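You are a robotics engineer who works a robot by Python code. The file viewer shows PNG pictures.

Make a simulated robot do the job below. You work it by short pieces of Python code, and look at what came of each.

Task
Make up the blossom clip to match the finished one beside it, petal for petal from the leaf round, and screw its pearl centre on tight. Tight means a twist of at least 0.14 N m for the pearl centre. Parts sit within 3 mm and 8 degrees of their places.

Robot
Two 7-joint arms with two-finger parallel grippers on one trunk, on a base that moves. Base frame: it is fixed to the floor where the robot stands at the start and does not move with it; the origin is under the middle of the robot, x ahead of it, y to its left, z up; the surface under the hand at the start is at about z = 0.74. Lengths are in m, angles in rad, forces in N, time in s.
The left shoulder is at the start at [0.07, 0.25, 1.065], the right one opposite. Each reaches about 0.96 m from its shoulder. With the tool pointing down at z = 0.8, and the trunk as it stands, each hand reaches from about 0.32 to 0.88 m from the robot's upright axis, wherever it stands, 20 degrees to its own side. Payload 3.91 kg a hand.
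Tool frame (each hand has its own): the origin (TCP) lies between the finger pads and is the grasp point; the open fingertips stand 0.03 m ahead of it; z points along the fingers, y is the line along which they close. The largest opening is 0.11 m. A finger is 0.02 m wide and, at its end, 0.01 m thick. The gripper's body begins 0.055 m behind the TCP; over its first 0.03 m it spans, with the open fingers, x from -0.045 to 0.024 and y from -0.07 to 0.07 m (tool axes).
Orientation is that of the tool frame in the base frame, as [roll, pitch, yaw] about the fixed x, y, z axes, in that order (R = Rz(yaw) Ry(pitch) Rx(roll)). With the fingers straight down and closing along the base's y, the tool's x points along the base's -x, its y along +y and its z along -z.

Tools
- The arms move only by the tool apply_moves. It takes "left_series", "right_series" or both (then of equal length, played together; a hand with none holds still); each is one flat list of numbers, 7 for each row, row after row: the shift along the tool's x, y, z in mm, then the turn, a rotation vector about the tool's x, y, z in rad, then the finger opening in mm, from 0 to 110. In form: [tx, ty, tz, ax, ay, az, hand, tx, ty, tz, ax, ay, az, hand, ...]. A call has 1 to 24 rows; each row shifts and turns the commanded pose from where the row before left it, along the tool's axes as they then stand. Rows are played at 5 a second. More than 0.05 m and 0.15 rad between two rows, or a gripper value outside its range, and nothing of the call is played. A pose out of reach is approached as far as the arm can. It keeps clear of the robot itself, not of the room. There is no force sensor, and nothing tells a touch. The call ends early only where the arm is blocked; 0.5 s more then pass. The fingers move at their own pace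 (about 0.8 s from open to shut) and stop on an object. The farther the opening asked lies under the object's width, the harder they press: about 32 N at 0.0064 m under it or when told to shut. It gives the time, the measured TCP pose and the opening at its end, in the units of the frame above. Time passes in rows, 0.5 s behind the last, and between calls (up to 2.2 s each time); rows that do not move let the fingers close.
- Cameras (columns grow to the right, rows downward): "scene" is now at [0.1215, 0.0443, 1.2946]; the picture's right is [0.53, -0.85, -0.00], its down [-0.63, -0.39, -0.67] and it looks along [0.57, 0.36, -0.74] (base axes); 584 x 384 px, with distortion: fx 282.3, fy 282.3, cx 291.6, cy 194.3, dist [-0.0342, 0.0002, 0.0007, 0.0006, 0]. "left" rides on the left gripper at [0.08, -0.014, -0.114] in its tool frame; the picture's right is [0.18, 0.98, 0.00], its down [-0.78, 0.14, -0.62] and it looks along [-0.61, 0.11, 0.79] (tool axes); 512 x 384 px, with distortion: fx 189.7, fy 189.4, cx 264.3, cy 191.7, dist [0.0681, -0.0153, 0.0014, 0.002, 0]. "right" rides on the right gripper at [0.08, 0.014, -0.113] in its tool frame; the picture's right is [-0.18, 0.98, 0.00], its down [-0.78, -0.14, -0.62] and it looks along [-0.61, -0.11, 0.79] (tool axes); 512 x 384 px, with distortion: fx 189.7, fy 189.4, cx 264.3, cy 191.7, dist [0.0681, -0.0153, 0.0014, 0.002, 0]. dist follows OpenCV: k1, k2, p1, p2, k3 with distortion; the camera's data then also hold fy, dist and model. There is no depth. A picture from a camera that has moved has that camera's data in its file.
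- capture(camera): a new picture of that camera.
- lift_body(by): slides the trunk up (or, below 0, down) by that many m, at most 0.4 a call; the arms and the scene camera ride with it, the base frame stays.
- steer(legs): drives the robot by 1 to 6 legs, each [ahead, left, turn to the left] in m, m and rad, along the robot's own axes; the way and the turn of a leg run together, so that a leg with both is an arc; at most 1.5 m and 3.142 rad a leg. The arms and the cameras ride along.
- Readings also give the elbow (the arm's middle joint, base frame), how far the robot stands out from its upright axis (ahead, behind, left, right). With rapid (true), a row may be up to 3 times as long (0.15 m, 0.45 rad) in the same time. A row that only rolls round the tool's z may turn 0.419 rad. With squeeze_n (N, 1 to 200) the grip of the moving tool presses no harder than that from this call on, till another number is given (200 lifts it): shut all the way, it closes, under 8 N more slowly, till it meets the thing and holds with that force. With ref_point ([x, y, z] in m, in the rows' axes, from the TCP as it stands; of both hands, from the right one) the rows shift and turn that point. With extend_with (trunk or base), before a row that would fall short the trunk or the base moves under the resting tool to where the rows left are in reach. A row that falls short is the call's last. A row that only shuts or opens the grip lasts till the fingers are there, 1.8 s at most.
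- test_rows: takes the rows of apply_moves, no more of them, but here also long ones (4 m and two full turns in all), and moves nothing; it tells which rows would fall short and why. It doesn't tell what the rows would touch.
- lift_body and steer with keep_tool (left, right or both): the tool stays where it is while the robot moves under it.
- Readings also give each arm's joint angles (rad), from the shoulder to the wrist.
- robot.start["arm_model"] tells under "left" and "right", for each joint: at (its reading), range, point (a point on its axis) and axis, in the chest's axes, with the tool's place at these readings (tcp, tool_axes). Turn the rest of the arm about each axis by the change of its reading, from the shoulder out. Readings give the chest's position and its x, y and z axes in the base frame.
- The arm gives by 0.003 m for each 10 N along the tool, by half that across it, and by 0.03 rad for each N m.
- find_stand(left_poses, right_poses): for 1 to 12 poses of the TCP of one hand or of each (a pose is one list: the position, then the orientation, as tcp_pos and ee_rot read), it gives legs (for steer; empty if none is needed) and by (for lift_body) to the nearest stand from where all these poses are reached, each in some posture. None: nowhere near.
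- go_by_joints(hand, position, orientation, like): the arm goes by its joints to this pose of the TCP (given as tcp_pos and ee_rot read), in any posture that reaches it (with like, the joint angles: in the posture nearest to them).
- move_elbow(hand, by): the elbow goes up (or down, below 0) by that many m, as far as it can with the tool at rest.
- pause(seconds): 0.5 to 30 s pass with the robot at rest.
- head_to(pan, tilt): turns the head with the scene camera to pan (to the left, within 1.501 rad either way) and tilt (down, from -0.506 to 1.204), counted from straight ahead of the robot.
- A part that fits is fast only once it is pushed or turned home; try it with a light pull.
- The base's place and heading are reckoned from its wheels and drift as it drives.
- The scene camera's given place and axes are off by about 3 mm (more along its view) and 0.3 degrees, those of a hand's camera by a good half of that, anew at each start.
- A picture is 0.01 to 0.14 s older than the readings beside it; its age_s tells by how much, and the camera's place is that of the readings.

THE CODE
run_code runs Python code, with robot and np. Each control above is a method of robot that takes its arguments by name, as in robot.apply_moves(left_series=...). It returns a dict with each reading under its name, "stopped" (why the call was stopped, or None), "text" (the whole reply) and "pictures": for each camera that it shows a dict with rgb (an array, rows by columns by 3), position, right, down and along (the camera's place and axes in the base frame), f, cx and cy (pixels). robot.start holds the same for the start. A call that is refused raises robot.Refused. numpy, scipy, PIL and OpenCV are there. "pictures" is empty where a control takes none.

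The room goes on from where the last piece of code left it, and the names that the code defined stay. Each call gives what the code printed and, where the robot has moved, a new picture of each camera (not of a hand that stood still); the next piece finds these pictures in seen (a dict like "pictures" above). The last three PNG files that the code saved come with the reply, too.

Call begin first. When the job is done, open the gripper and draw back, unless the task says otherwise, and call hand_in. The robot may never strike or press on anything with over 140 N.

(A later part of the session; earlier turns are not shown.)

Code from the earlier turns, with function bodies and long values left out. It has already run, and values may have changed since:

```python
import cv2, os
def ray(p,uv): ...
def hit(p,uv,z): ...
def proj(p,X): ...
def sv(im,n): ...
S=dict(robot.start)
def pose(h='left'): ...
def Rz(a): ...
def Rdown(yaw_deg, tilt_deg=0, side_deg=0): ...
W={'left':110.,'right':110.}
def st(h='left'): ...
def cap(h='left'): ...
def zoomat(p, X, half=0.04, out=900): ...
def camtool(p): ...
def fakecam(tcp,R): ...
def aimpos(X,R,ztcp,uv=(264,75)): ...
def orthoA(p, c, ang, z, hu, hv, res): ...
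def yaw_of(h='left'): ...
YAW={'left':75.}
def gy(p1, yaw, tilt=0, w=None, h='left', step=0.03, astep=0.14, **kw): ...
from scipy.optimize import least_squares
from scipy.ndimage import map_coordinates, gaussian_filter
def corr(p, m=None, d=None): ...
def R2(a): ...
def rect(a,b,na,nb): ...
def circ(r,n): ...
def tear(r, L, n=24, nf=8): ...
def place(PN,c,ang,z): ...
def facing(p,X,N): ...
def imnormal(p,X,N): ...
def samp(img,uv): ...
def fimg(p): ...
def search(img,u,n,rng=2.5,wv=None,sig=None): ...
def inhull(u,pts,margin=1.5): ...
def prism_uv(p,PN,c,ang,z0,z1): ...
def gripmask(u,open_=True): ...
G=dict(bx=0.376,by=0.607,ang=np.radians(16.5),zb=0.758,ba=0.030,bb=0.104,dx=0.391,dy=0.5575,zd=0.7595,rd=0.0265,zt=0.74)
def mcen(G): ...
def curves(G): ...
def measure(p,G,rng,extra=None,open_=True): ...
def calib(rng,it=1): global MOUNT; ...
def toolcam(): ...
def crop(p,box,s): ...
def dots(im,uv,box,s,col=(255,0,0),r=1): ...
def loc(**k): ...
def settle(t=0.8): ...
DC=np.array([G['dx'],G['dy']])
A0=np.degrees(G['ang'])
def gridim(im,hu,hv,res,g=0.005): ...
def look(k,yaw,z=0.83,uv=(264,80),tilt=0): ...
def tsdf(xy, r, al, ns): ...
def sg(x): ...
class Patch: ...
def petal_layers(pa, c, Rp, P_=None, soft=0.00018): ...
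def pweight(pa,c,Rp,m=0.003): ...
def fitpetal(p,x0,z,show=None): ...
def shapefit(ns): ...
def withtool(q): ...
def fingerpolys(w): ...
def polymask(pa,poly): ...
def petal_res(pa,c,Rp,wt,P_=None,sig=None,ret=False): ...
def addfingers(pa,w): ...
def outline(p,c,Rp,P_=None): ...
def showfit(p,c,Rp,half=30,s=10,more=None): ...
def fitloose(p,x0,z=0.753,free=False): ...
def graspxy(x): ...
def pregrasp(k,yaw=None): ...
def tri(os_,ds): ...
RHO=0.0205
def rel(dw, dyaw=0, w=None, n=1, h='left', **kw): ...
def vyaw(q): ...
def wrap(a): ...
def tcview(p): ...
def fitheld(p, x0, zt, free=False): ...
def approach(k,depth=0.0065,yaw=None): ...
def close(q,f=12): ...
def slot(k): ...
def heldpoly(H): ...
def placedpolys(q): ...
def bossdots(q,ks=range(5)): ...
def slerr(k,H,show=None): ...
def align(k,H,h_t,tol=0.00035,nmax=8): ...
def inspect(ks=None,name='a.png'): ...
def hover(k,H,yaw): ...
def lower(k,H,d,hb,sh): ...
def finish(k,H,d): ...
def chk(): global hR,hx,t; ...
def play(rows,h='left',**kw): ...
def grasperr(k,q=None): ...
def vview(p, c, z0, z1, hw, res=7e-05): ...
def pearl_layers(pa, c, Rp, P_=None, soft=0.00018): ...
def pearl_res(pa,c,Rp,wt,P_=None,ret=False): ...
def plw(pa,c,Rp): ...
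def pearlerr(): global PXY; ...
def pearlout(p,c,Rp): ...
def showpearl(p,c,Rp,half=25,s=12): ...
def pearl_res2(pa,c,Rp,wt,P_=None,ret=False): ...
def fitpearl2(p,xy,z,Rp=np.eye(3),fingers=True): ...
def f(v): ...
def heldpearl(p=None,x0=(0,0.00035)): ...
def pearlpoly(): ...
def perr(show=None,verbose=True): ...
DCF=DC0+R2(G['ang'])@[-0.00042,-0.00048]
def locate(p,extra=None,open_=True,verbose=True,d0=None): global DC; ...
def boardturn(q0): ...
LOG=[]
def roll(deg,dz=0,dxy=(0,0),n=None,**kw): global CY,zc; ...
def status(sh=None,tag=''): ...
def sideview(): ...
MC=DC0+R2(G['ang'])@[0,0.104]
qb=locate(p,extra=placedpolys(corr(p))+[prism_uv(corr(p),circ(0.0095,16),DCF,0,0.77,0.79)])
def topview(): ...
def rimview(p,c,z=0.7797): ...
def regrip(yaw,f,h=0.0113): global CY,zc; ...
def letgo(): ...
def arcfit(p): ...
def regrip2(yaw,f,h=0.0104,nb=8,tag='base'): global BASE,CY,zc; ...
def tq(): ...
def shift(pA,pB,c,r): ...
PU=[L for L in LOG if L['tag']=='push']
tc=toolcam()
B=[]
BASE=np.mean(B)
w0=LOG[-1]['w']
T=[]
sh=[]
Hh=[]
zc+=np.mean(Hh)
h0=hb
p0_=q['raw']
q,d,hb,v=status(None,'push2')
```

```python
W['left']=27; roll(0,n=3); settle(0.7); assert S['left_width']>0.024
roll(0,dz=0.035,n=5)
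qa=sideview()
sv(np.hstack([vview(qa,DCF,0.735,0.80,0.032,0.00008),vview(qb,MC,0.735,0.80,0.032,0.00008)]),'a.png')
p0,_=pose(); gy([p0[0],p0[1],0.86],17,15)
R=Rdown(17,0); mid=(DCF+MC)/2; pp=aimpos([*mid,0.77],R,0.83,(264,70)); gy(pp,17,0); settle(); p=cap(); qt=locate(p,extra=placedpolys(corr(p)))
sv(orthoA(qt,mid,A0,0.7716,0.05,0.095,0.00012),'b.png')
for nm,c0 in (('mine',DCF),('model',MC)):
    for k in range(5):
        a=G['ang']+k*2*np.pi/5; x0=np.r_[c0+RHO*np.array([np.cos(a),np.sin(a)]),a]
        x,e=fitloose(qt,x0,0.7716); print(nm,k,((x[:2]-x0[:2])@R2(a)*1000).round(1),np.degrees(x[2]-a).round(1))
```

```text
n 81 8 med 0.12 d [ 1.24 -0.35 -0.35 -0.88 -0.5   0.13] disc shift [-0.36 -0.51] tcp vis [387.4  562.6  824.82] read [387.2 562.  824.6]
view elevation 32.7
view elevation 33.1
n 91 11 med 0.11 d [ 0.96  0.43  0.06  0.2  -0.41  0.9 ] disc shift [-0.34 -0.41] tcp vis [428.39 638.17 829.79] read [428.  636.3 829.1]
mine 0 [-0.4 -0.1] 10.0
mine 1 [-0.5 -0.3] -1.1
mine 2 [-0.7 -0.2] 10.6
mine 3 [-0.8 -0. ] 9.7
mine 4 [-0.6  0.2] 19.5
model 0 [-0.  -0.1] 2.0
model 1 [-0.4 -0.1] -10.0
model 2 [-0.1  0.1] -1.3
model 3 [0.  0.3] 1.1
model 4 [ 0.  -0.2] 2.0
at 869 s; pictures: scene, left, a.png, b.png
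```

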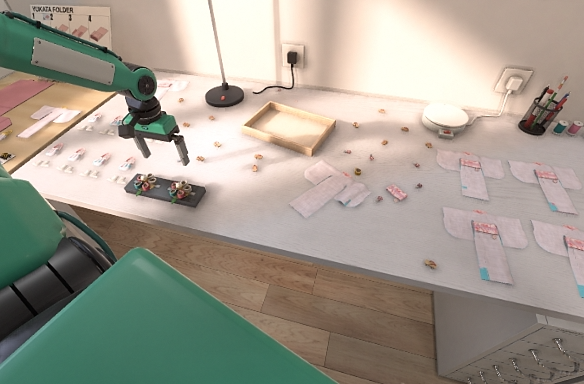

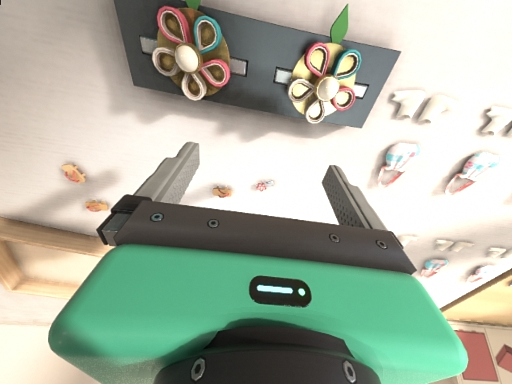

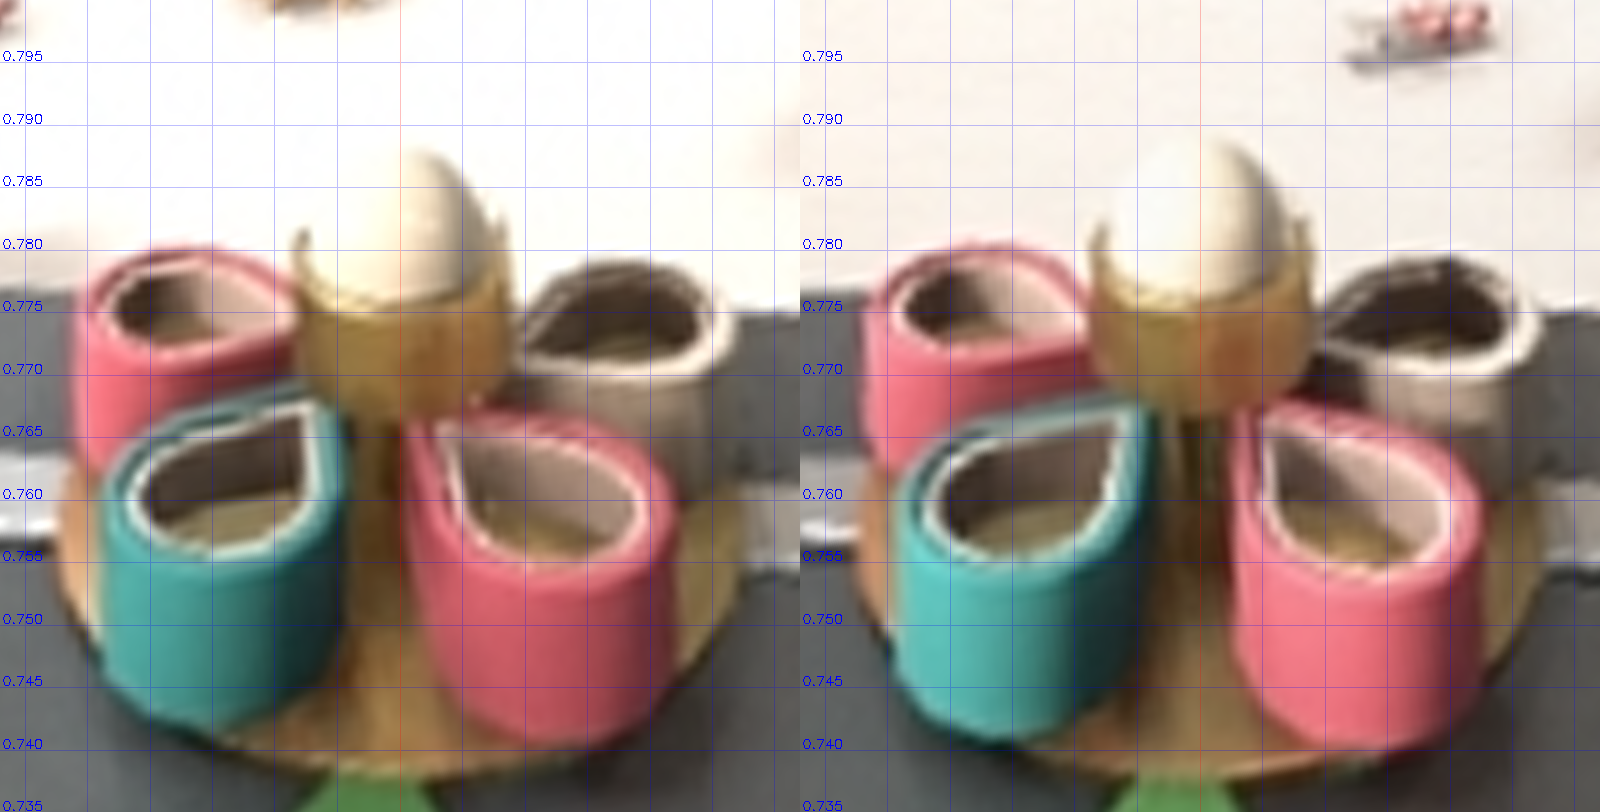

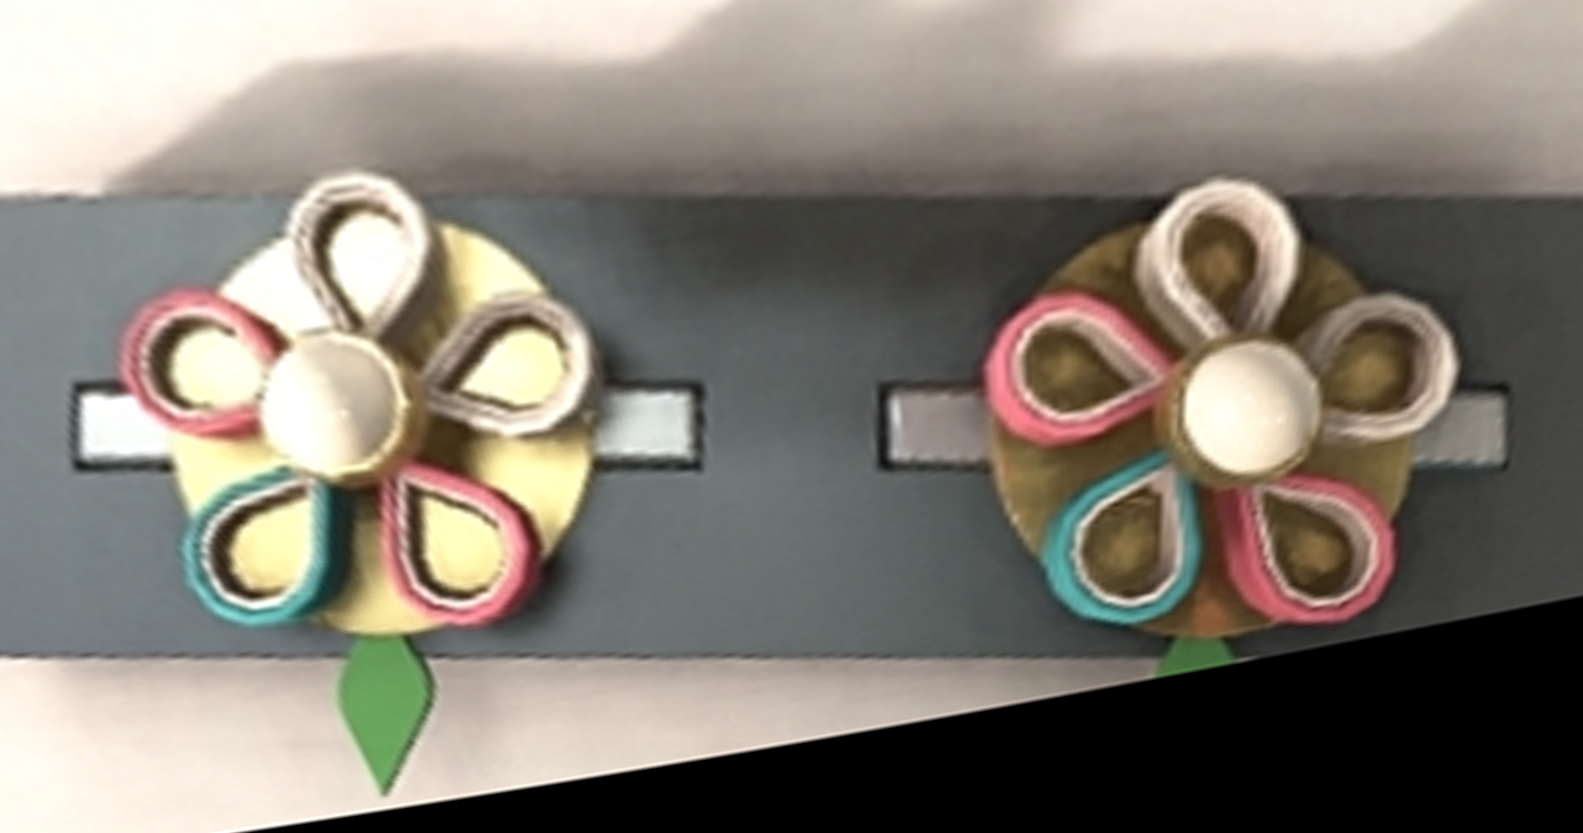

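```python
def fitseated(q,c0,k,x0=None,ang=None):
    a=(G['ang'] if ang is None else ang)+k*2*np.pi/5; nom=c0+RHO*np.array([np.cos(a),np.sin(a)])
    pa=Patch(q,[*nom,0.7716],26); addfingers(pa,q['w'])
    pm=polymask(pa,np.r_[prism_uv(q,circ(0.0102,24),c0,0,0.7712,0.779),prism_uv(q,circ(0.007,24),c0,0,0.779,0.7855)])
    for F in fingerpolys(q['w']): pm=np.maximum(pm,polymask(pa,F))
    pa.fm=[]; pm=1-pa.down(pm,0.4); best=None
    for a0 in (0,10):
        x=np.r_[nom,a+np.radians(a0)]
        for it in range(2):
            wt=pweight(pa,np.r_[x[:2],0.7716],Rz(x[2]),0.0015)*pm
            s=least_squares(lambda v:petal_res(pa,np.r_[v[:2],0.7716],Rz(v[2]),wt),x,x_scale=[1e-3,1e-3,.1],max_nfev=20); x=s.x
        e=s.cost/(wt**2).sum()
        if best is None or e<best[0]: best=(e,x)
    x=best[1]; return x,(x[:2]-nom)@R2(a)*1000,np.degrees(x[2]-a)
def survey(yaws=(17,-73,-163),name='a.png',ks=range(5)):
    out={k:[] for k in ks}; ims=[]
    for yaw in yaws:
        R=Rdown(yaw,-6); pp=aimpos([*DCF,0.7716],R,0.828,(264,72)); gy(pp,yaw,-6,w=110,squeeze_n=200); settle(0.7)
        p=cap(); q=locate(p,extra=placedpolys(corr(p)),verbose=False)
        im=orthoA(q,DCF,A0,0.7716,0.032,0.032,0.0001); ov=im.copy()
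        for k in ks:
            x,dd,da=fitseated(q,DCF,k); out[k].append((da,*dd))
            o=tear(0.0084,0.0147,30,10)[0]; i_=tear(0.0057,0.010,20,6)[0]
            for pts in (o,i_):
                L=((pts@R2(x[2]).T+x[:2])-DCF)@R2(G['ang']); dots(ov,np.c_[(0.032-L[:,1])/0.0001-.5,(0.032-L[:,0])/0.0001-.5],(0,0),1,(0,0,255),1.5)
        ims.append(np.vstack([im,ov]))
    sv(np.hstack(ims),name)
    for k in ks: print(k,np.round(out[k],1).tolist())
    return out
out=survey()
```

```text
0 [[12.0, -0.2, 0.0], [10.2, -0.4, -0.1], [8.7, -1.4, 0.0]]
1 [[9.0, 0.2, -0.2], [10.0, -0.1, -0.1], [9.3, -0.9, 2.0]]
2 [[8.7, -0.8, -0.3], [9.8, -1.0, -0.1], [9.2, 0.9, 1.0]]
3 [[10.1, -1.0, -0.1], [9.8, -0.9, 0.1], [10.6, 0.9, -1.3]]
4 [[11.1, -0.7, -0.0], [12.2, -0.6, -0.1], [9.8, -1.3, -2.1]]
at 878 s; pictures: scene, left, a.png
```

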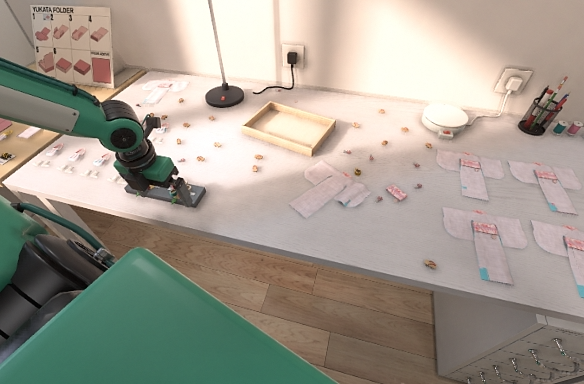

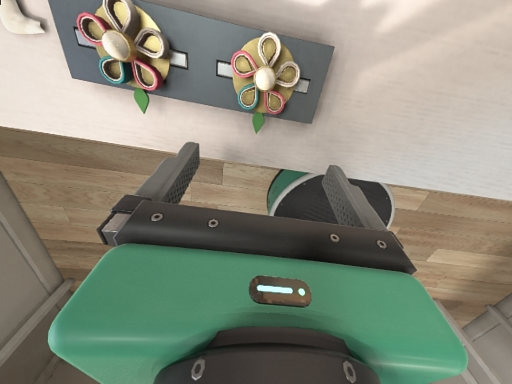

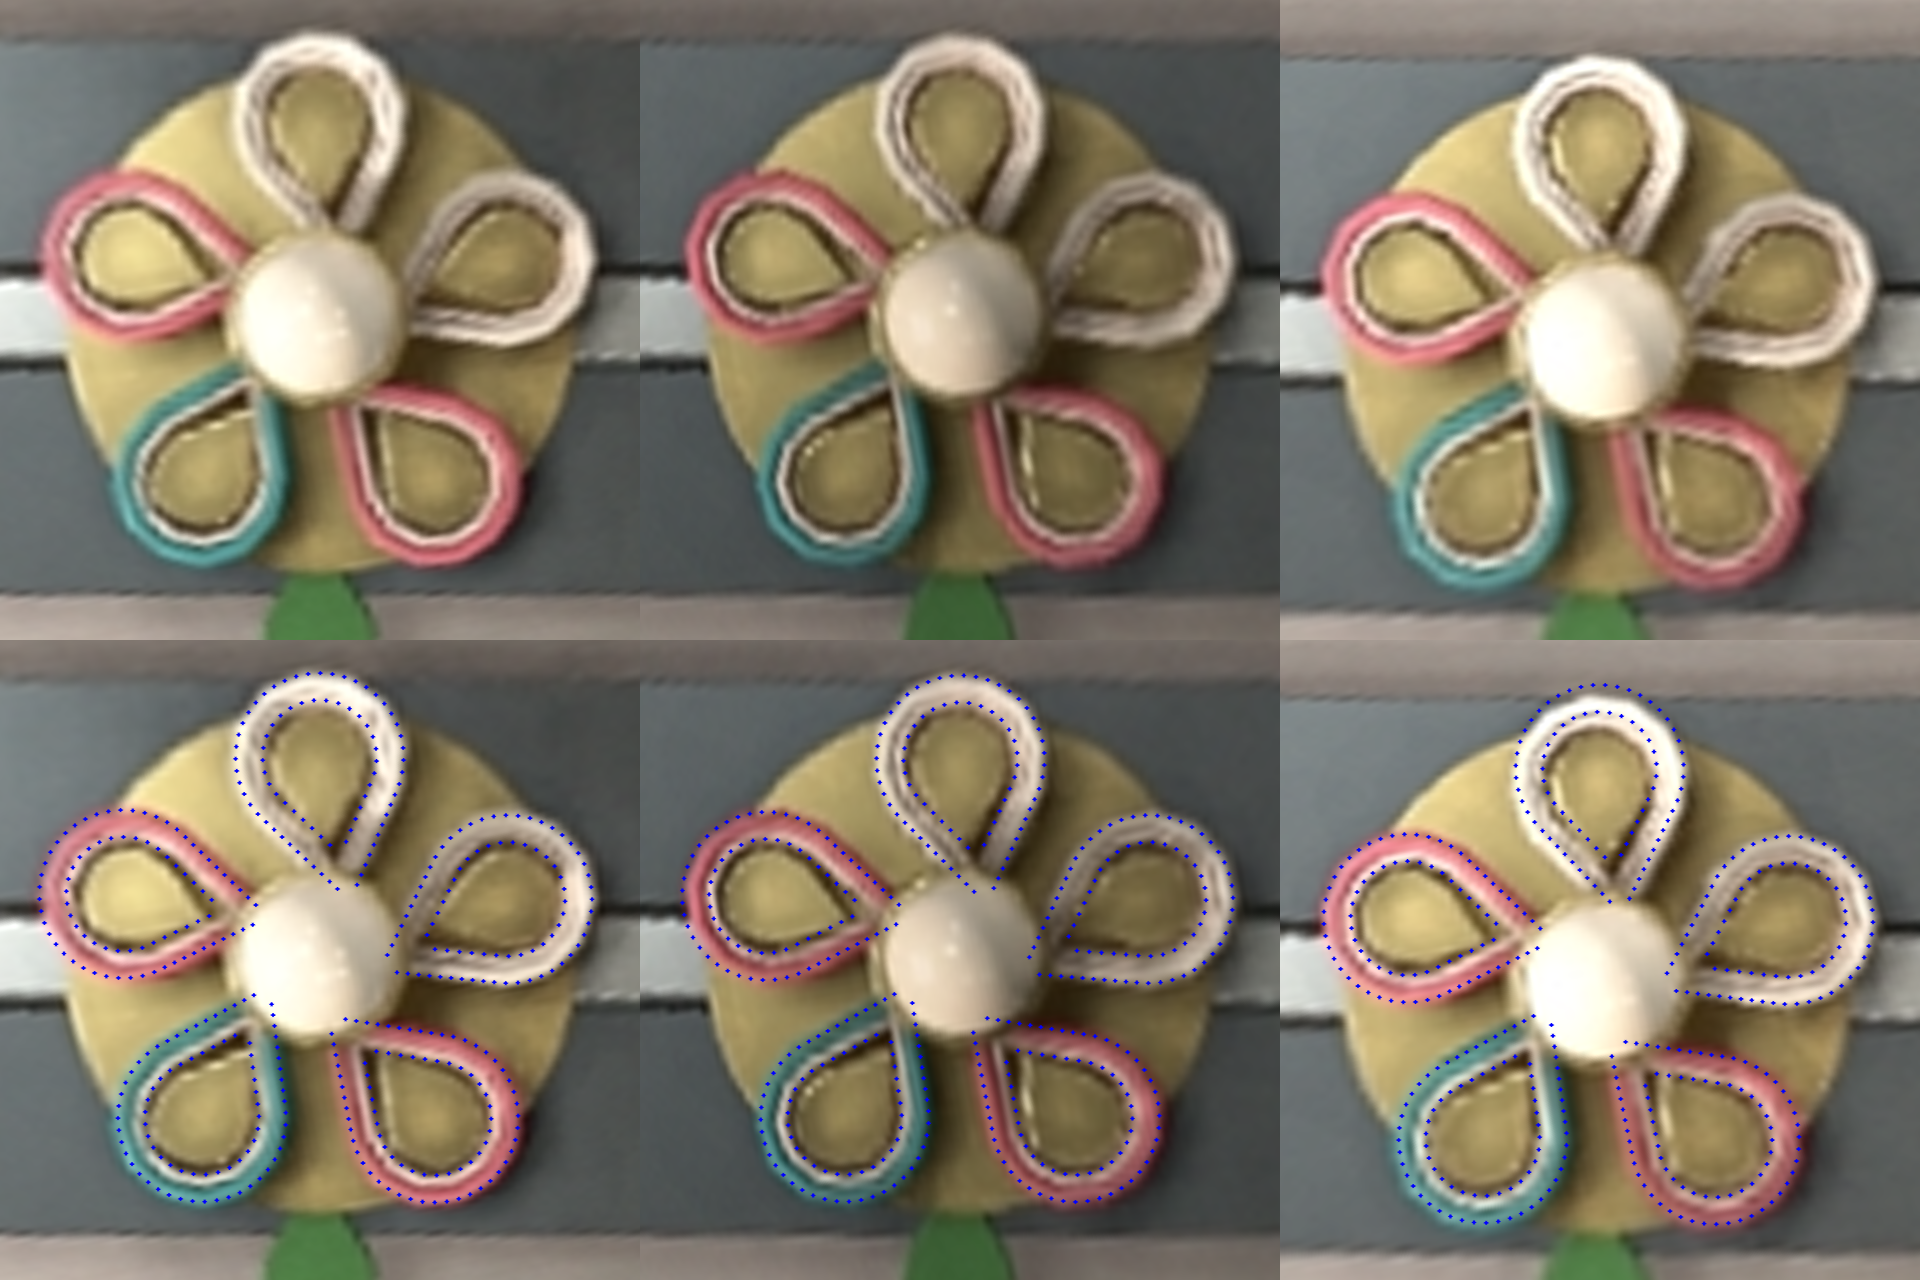

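```python
import inspect
print(st())
```

```text
left t 877.6 p [0.3304 0.5256 0.8287] yaw/pitch/roll [-1.6327e+02  6.3600e+00  9.0000e-02] w 0.1097 q [0.171, 2.161, -0.778, 2.269, 1.651, -0.705, -2.44]
None
at 878 s; pictures: none, as the robot has not moved
```

```python
print(DC,DCF,MC,G)
o=survey(yaws=(-163,-73,17))
```

```text
[0.38883009 0.55687603] [0.38885074 0.55688864] [0.35817301 0.65676418] {'bx': np.float64(0.3737297271608121), 'by': np.float64(0.6070385222837964), 'ang': np.float64(0.30203205521425425), 'zb': np.float64(0.7582160333654593), 'ba': np.float64(0.030023551996147316), 'bb': np.float64(0.10489311351058409), 'dx': np.float64(0.3891089458013991), 'dy': np.float64(0.5574718446251633), 'zd': np.float64(0.7615869709910851), 'rd': np.float64(0.026760635995783256), 'zt': np.float64(0.7410174439142997)}
0 [[7.7, -0.3, 0.2], [6.7, -0.5, 0.7], [11.3, -0.4, 0.0]]
1 [[8.0, -0.6, -0.2], [8.5, -0.0, -0.2], [7.2, 0.1, -0.8]]
2 [[9.1, -0.9, -0.3], [9.6, -0.9, -0.2], [7.4, -0.9, -0.1]]
3 [[10.0, -1.0, -0.1], [10.7, -1.0, -0.0], [11.4, -0.9, 0.0]]
4 [[9.6, -0.5, -0.0], [12.9, -0.6, -0.1], [12.6, -0.5, -0.1]]
at 886 s; pictures: scene, left, a.png
```

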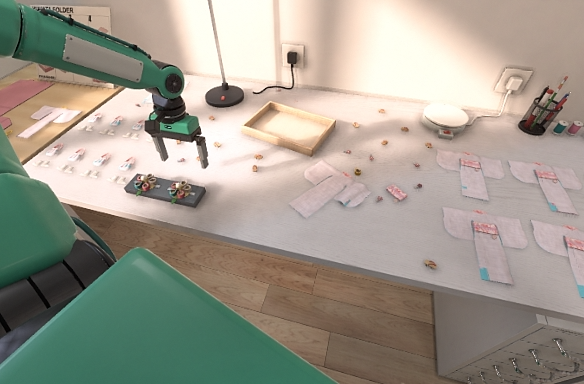

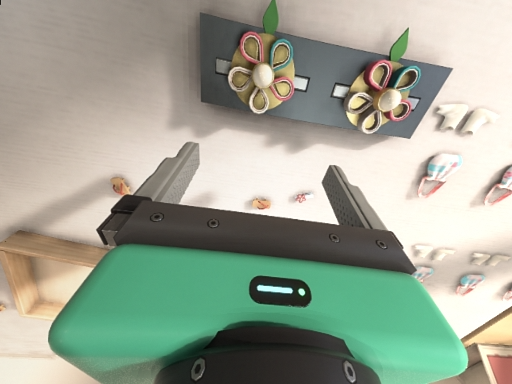

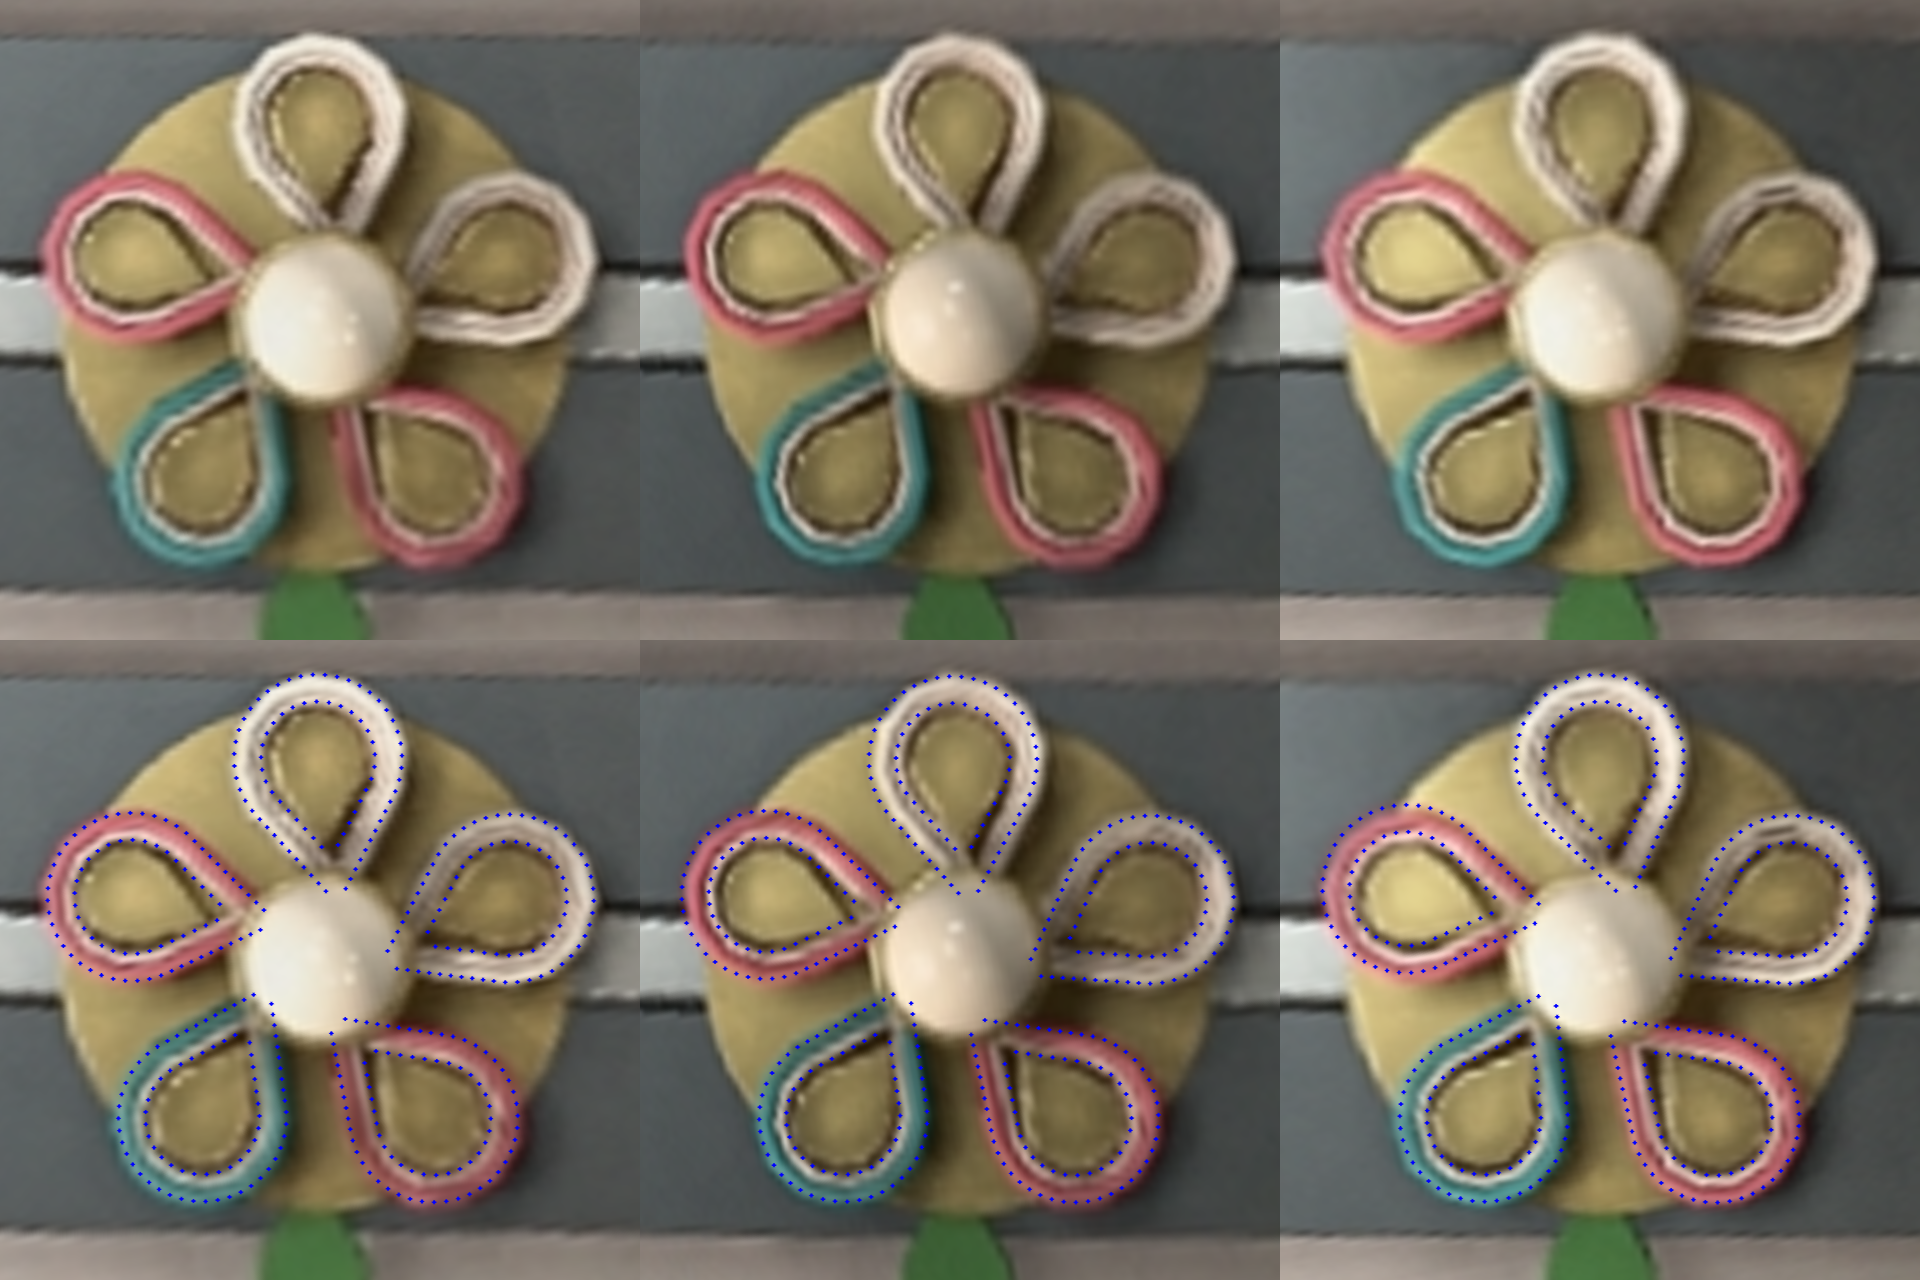

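```python
RAD={0:-0.0004,1:-0.0003,2:-0.0009,3:-0.001,4:-0.0005}
YK={0:-162.7,1:-90.7,2:-18.7,3:53.3,4:125.3}
OFF=0.007
def pcen(k):
    c,a=slot(k); return c+RAD[k]*np.array([np.cos(a),np.sin(a)]),a
def pstat(k,sh=None,tag='',fit=False):
    p=cap(); q=locate(p,extra=fingerpolys(p['w'])+placedpolys(corr(p)),open_=False,verbose=False); q['raw']=p
    c,a=pcen(k); P=q['tcpv']+q['Rv']@np.array([-OFF,0.0004,0.030]); d=c-P[:2]; depth=0.7716-P[2]
    th=np.degrees(wrap(vyaw(q)-np.radians(YK[k])))
    s='%s k%d move(out,lat) %s depth %.2f (read %.2f) th %.1f w %.4f med %.2f disc %s'%(tag,k,(d@R2(a)*1000).round(2),depth*1e3,(0.7716-(p['tcp'][2]-0.03))*1e3,th,p['w'],q['med'],((DC-DCF)*1000).round(2))
    if fit:
        x,dd,da=fitseated(q,DC,k); s+=' | petal ang %.1f pos %s'%(da,dd.round(1))
    print(s)
    if sh is not None:
        cc=DC+0.012*np.array([np.cos(a),np.sin(a)])
        im=orthoA(q,cc,np.degrees(a),0.7716,0.026,0.03,0.0001)
        im=im.copy(); cv2.line(im,(300,0),(300,519),(0,0,255),1); sh.append(im)
    return q,d,depth,th
def over(k,th0=5):
    c,a=pcen(k); p0,_=pose()
    if p0[2]<0.826: gy([p0[0],p0[1],0.83],YAW['left'],0)
    R=Rdown(YK[k]+th0); t=np.r_[c,0]-R@np.array([-OFF,0.0004,0])
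    gy([t[0],t[1],0.83],YK[k]+th0,0,w=23,squeeze_n=200); gy([t[0],t[1],0.808],YK[k]+th0,0,nmin=3); settle(0.8)
sh=[]
over(2); q,d,depth,th=pstat(2,sh,'over',True)
sv(np.hstack(sh),'a.png'); sv(crop(q['raw'],(190,80,340,200),6),'b.png'); st()
```

```text
over k2 move(out,lat) [0.68 0.7 ] depth -8.64 (read -7.20) th 4.9 w 0.0234 med 0.10 disc [-0.02 -0.01] | petal ang 4.6 pos [-0.8  0.1]
left t 889.0 p [0.3644 0.5645 0.8088] yaw/pitch/roll [-13.84   0.11  -0.03] w 0.0234 q [-0.045, 2.103, -0.599, 2.053, 1.866, -0.798, -0.04]
at 889 s; pictures: scene, left, a.png, b.png
```

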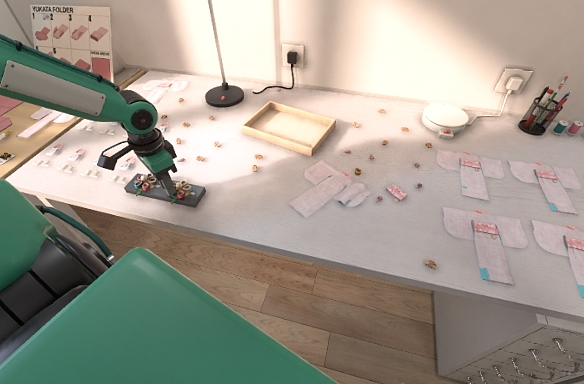

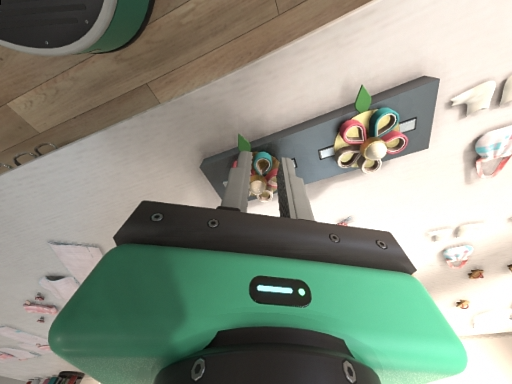

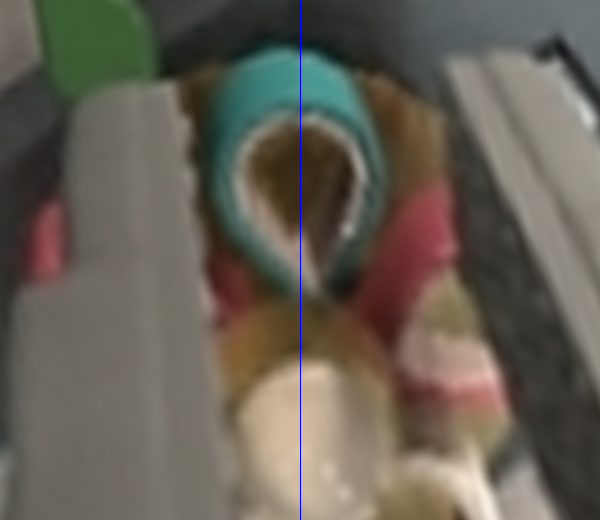

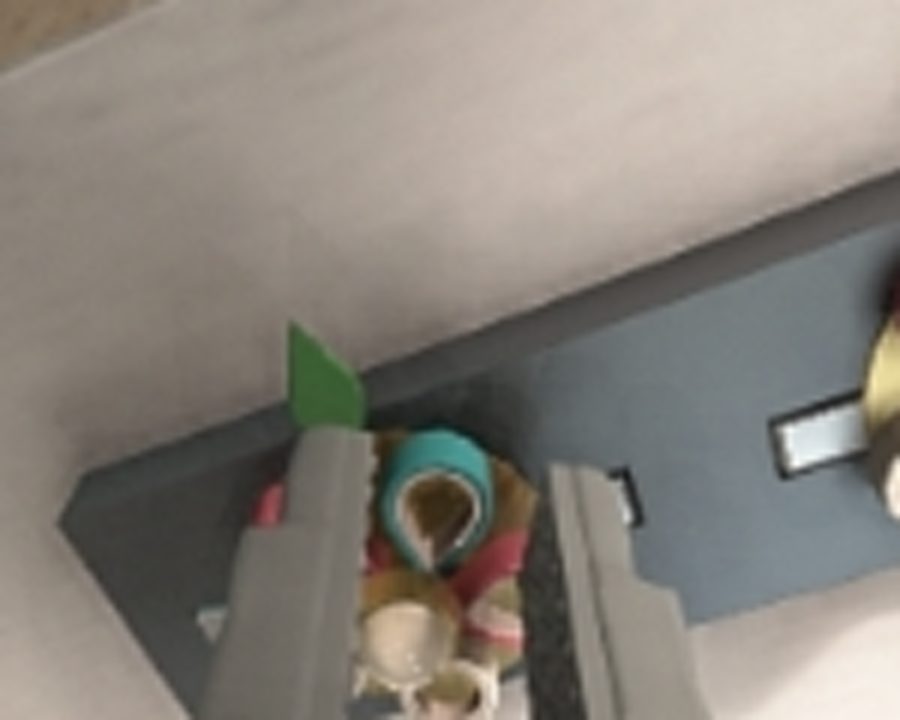

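```python
def down(k,dep=0.006,sh=None):
    q,d,depth,th=pstat(k,None,'up')
    rel([*(d*0.8),(depth+0.003)],n=2); settle(0.7); q,d,depth,th=pstat(k,None,'near')
    for i in range(3):
        if np.linalg.norm(d)<0.0005: break
        rel([*(d*0.7),0]); settle(0.7); q,d,depth,th=pstat(k,None,'near')
    rel([*(d*0.4),(depth-dep)],n=4); settle(0.7); q,d,depth,th=pstat(k,None,'down',True)
    for i in range(3):
        if np.linalg.norm(d)<0.0005 and abs(depth-dep)<0.001: break
        rel([*(d*0.7),np.clip((depth-dep)*0.7,-0.001,0.001)]); settle(0.7); q,d,depth,th=pstat(k,None,'down',True)
    return pstat(k,sh,'ready',True)
sh=[]; q0,d,depth,th=down(2,sh=sh); sv(np.hstack(sh),'a.png')
```

```text
up k2 move(out,lat) [0.68 0.7 ] depth -8.64 (read -7.20) th 4.9 w 0.0234 med 0.11 disc [-0.02 -0.01]
near k2 move(out,lat) [-0.15  0.87] depth -2.79 (read -2.70) th 4.9 w 0.0234 med 0.10 disc [-0.03  0.01]
near k2 move(out,lat) [-0.31 -0.07] depth -2.83 (read -2.30) th 4.8 w 0.0234 med 0.12 disc [-0.01  0.01]
down k2 move(out,lat) [ 0.13 -0.48] depth 5.59 (read 6.80) th 4.8 w 0.0234 med 0.09 disc [-0.  0.] | petal ang 1.4 pos [-0.8 -0. ]
down k2 move(out,lat) [-0.48 -0.18] depth 6.53 (read 5.90) th 4.8 w 0.0234 med 0.09 disc [ 0.01 -0.  ] | petal ang 1.7 pos [-0.8  0.1]
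down k2 move(out,lat) [-0.34 -0.45] depth 5.52 (read 4.90) th 4.8 w 0.0234 med 0.10 disc [ 0.01 -0.  ] | petal ang 1.2 pos [-0.8  0.1]
down k2 move(out,lat) [-0.25  0.54] depth 6.28 (read 6.50) th 4.8 w 0.0234 med 0.07 disc [-0.03  0.01] | petal ang 3.3 pos [-0.9  0.1]
ready k2 move(out,lat) [-0.23  0.53] depth 6.26 (read 6.50) th 4.8 w 0.0234 med 0.07 disc [-0.04  0.03] | petal ang 3.3 pos [-0.9  0.1]
at 897 s; pictures: scene, left, a.png
```

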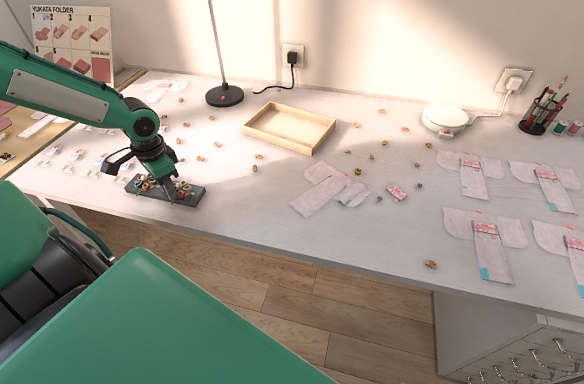

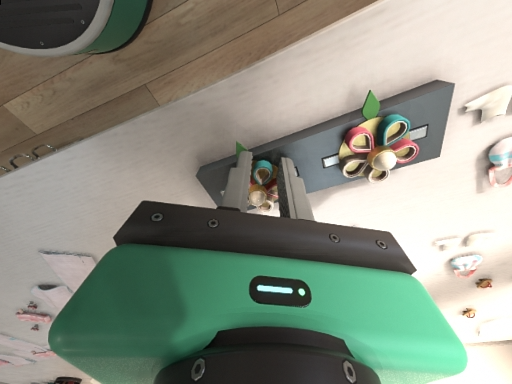

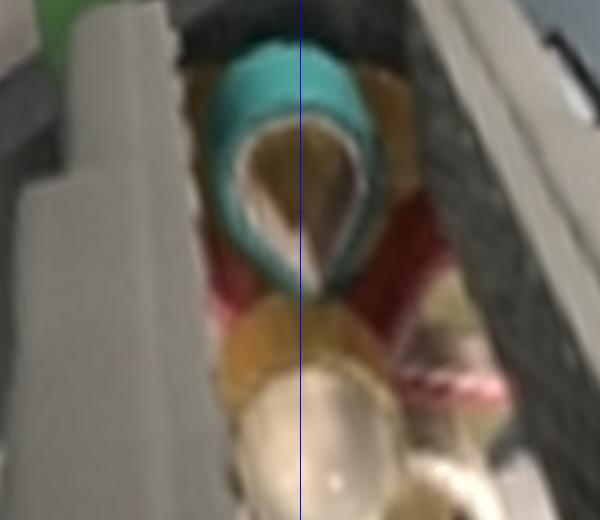

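```python
def twist(deg,n=3,**kw):
    # +deg = clockwise from above, about the petal's centre
    r=play([[0,0,0,0,0,np.radians(deg)/n,W['left']]]*n,ref_point=[-OFF,0.0004,0.025],**kw); YAW['left']-=deg; return r
sh=[]; pstat(2,sh,'open')
W['left']=0; play([[0]*7]*2,squeeze_n=16); settle(0.9); pstat(2,sh,'grip',True)
twist(5); settle(0.7); pstat(2,sh,'t5',True)
twist(5); settle(0.7); pstat(2,sh,'t10',True)
sv(np.vstack([np.hstack(sh[:2]),np.hstack(sh[2:])]),'a.png')
```

```text
open k2 move(out,lat) [-0.26  0.55] depth 6.25 (read 6.50) th 4.8 w 0.0234 med 0.07 disc [-0.02  0.01]
grip k2 move(out,lat) [-0.45  0.38] depth 6.09 (read 6.30) th 4.5 w 0.0166 med 0.11 disc [0. 0.] | petal ang 20.0 pos [-0.7 -0. ]
t5 k2 move(out,lat) [-0.14  0.18] depth 6.05 (read 6.20) th -0.2 w 0.0166 med 0.08 disc [ 0.01 -0.  ] | petal ang 14.8 pos [-1.2  0.2]
t10 k2 move(out,lat) [0.33 0.51] depth 6.16 (read 5.60) th -5.1 w 0.0165 med 0.10 disc [ 0.01 -0.  ] | petal ang 9.1 pos [-1.1 -0.1]
at 902 s; pictures: scene, left, a.png
```

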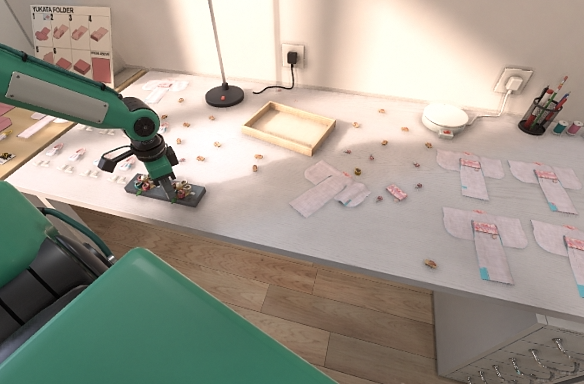

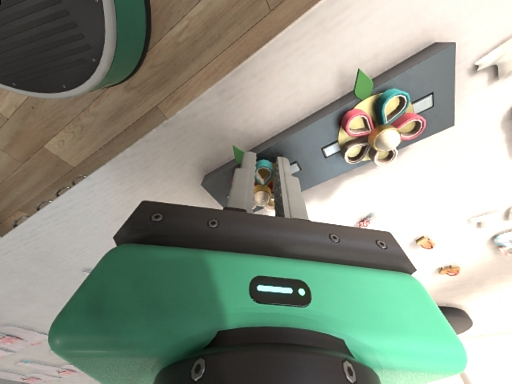

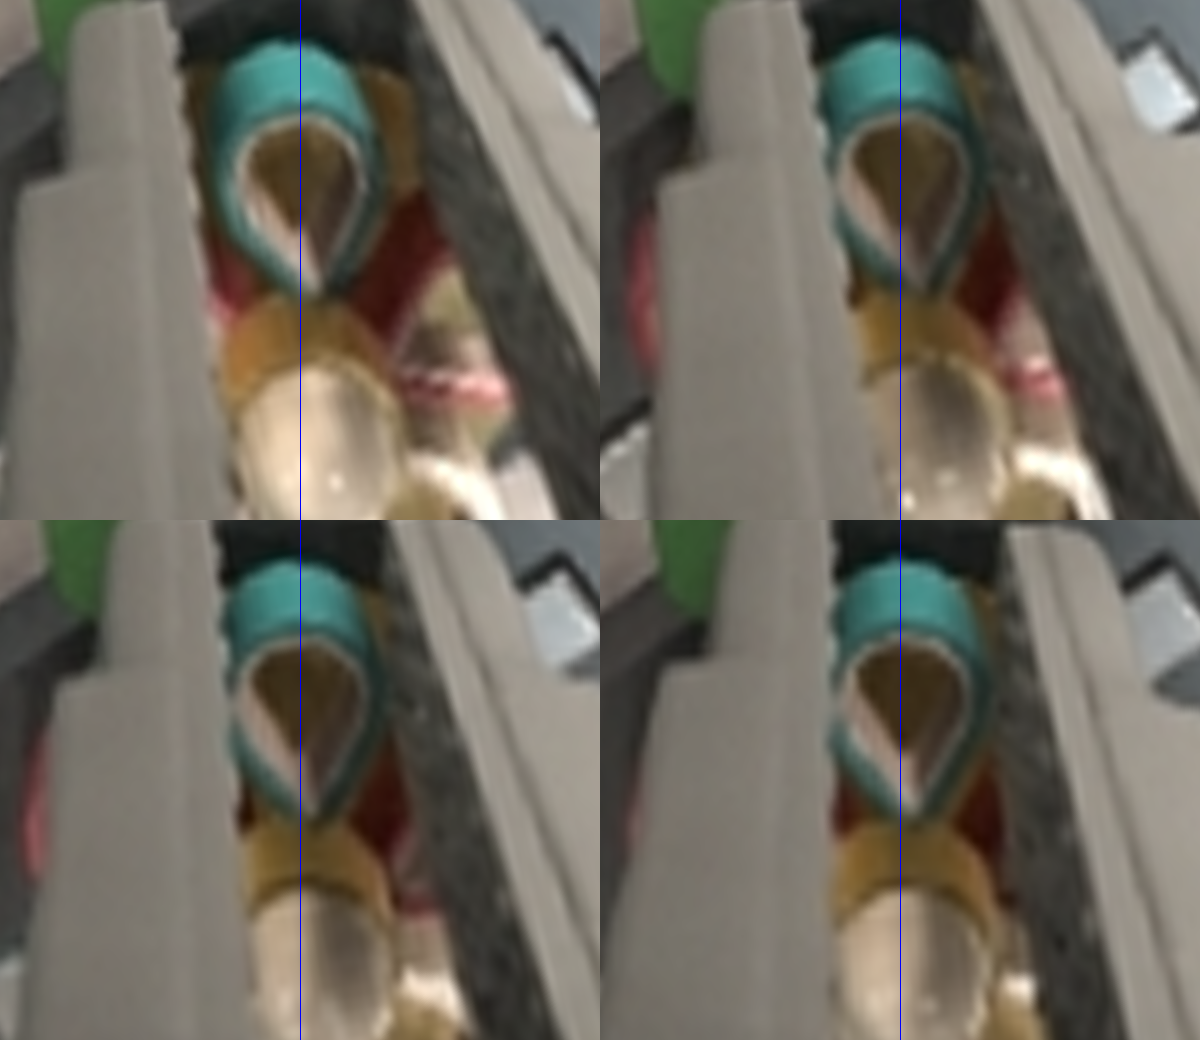

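```python
sh=[]
W['left']=22; play([[0]*7]*3); settle(0.7); pstat(2,sh,'open')
twist(-10,4); settle(0.7); q,d,depth,th=pstat(2,None,'back')
rel([*(d*0.6),0]); settle(0.6); pstat(2,sh,'back')
W['left']=0; play([[0]*7]*2,squeeze_n=30); settle(0.9); pstat(2,sh,'grip')
twist(4); settle(0.7); pstat(2,sh,'t4')
twist(4); settle(0.7); pstat(2,sh,'t8')
twist(3); settle(0.7); pstat(2,sh,'t11')
sv(np.vstack([np.hstack(sh[:3]),np.hstack(sh[3:])]),'a.png')
```

```text
open k2 move(out,lat) [0.56 0.52] depth 6.15 (read 5.60) th -5.1 w 0.0165 med 0.10 disc [ 0.01 -0.  ]
back k2 move(out,lat) [0.37 0.14] depth 6.06 (read 6.00) th 4.7 w 0.0216 med 0.09 disc [0. 0.]
back k2 move(out,lat) [0.38 0.12] depth 6.07 (read 6.00) th 4.7 w 0.0216 med 0.10 disc [ 0.01 -0.  ]
grip k2 move(out,lat) [0.39 0.07] depth 6.06 (read 6.10) th 4.7 w 0.0168 med 0.08 disc [ 0.01 -0.  ]
t4 k2 move(out,lat) [-0.01  0.79] depth 6.08 (read 6.60) th 0.9 w 0.0168 med 0.10 disc [ 0.01 -0.  ]
t8 k2 move(out,lat) [-0.37  0.8 ] depth 6.00 (read 6.50) th -3.0 w 0.0168 med 0.10 disc [ 0.01 -0.  ]
t11 k2 move(out,lat) [-0.49  0.71] depth 6.24 (read 6.60) th -5.8 w 0.0168 med 0.10 disc [ 0.01 -0.  ]
at 913 s; pictures: scene, a.png
```

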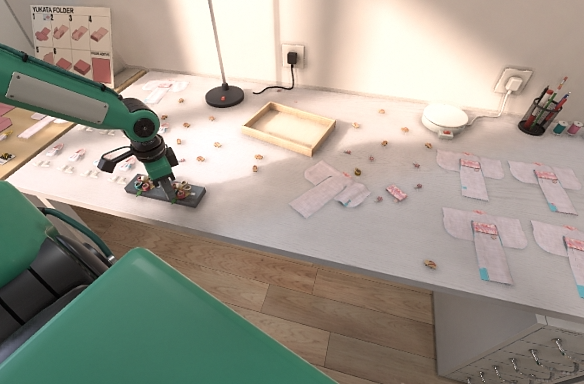

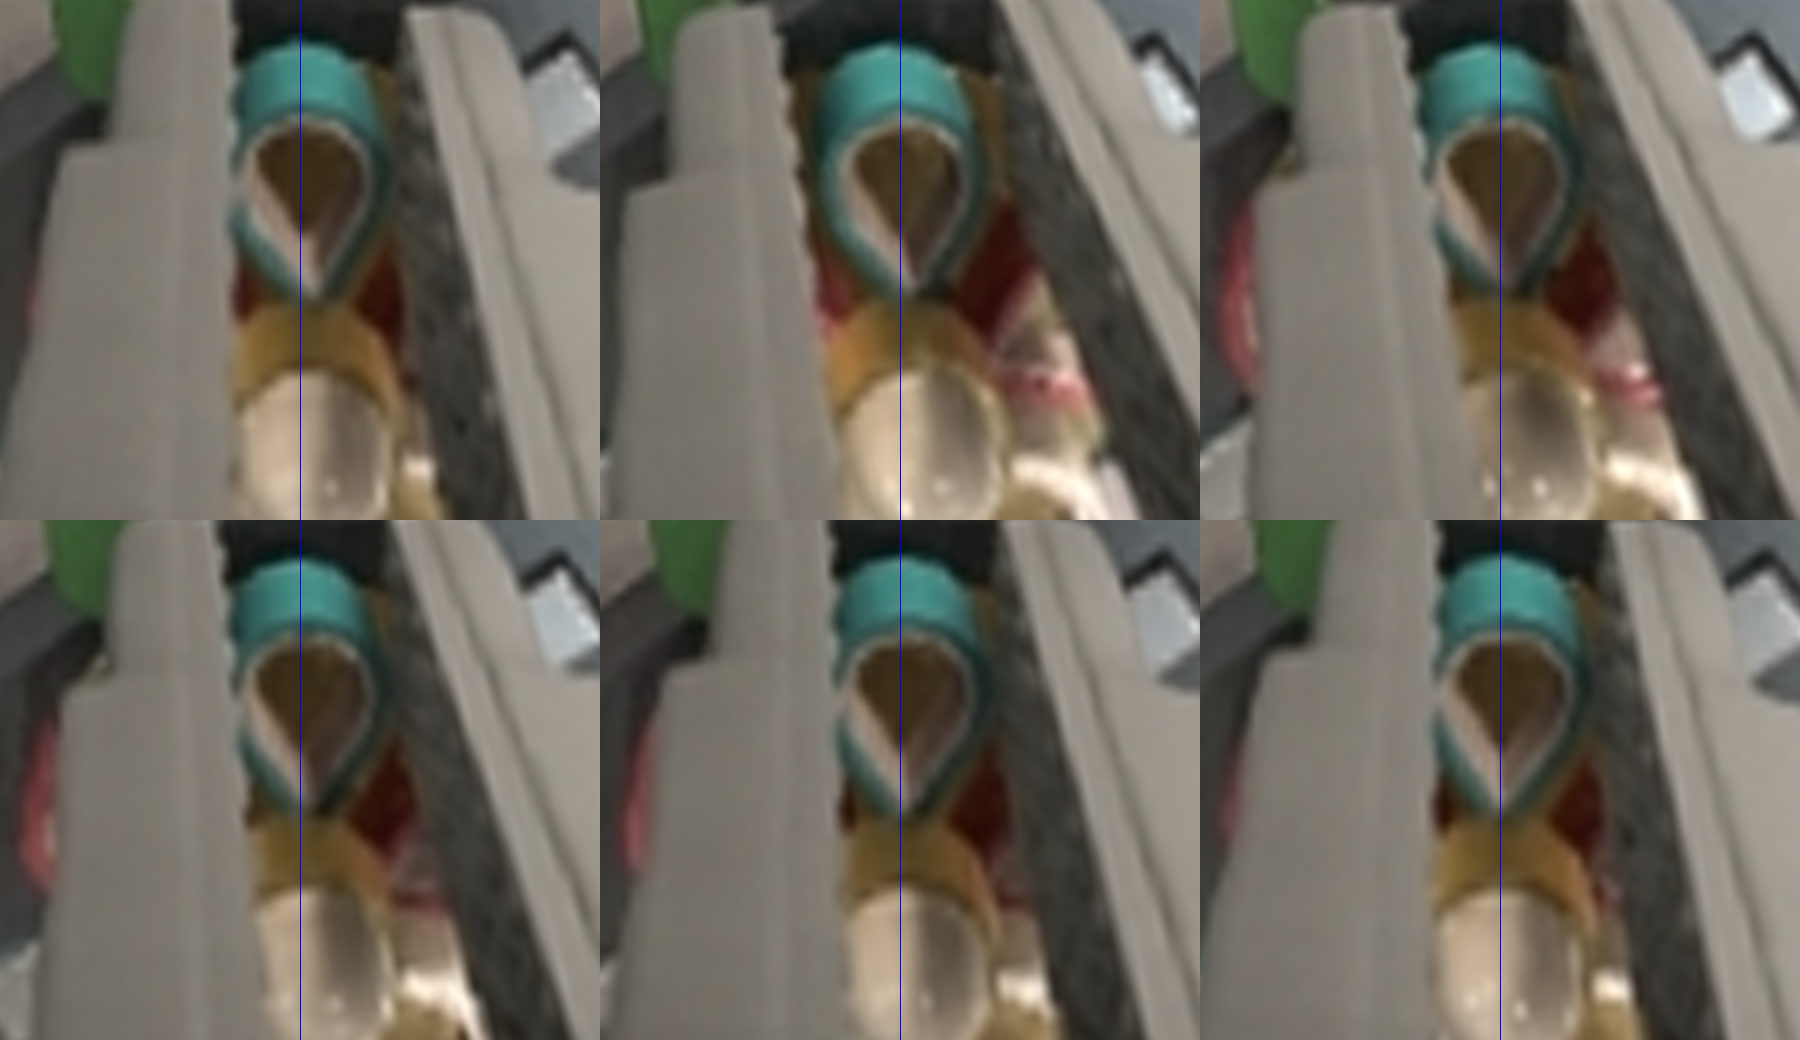

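```python
def release():
    W['left']=22; play([[0,0,0,0,0,0,22]]*3,squeeze_n=200); settle(0.7); assert S['left_width']>0.0205,S['left_width']
    rel([0,0,0.012],n=3); rel([0,0,0.022],n=2)
release(); o=survey(yaws=(-19,53))
```

```text
0 [[1.1, -0.0, 0.2], [5.7, 0.1, 0.1]]
1 [[2.6, 0.4, -0.8], [4.1, -0.1, -0.3]]
2 [[-2.5, -0.7, -0.7], [-2.3, -0.6, -0.8]]
3 [[6.0, -0.7, 0.1], [4.7, -0.6, 0.0]]
4 [[7.0, -0.2, 0.1], [6.0, -0.2, 0.1]]
at 921 s; pictures: scene, left, a.png
```

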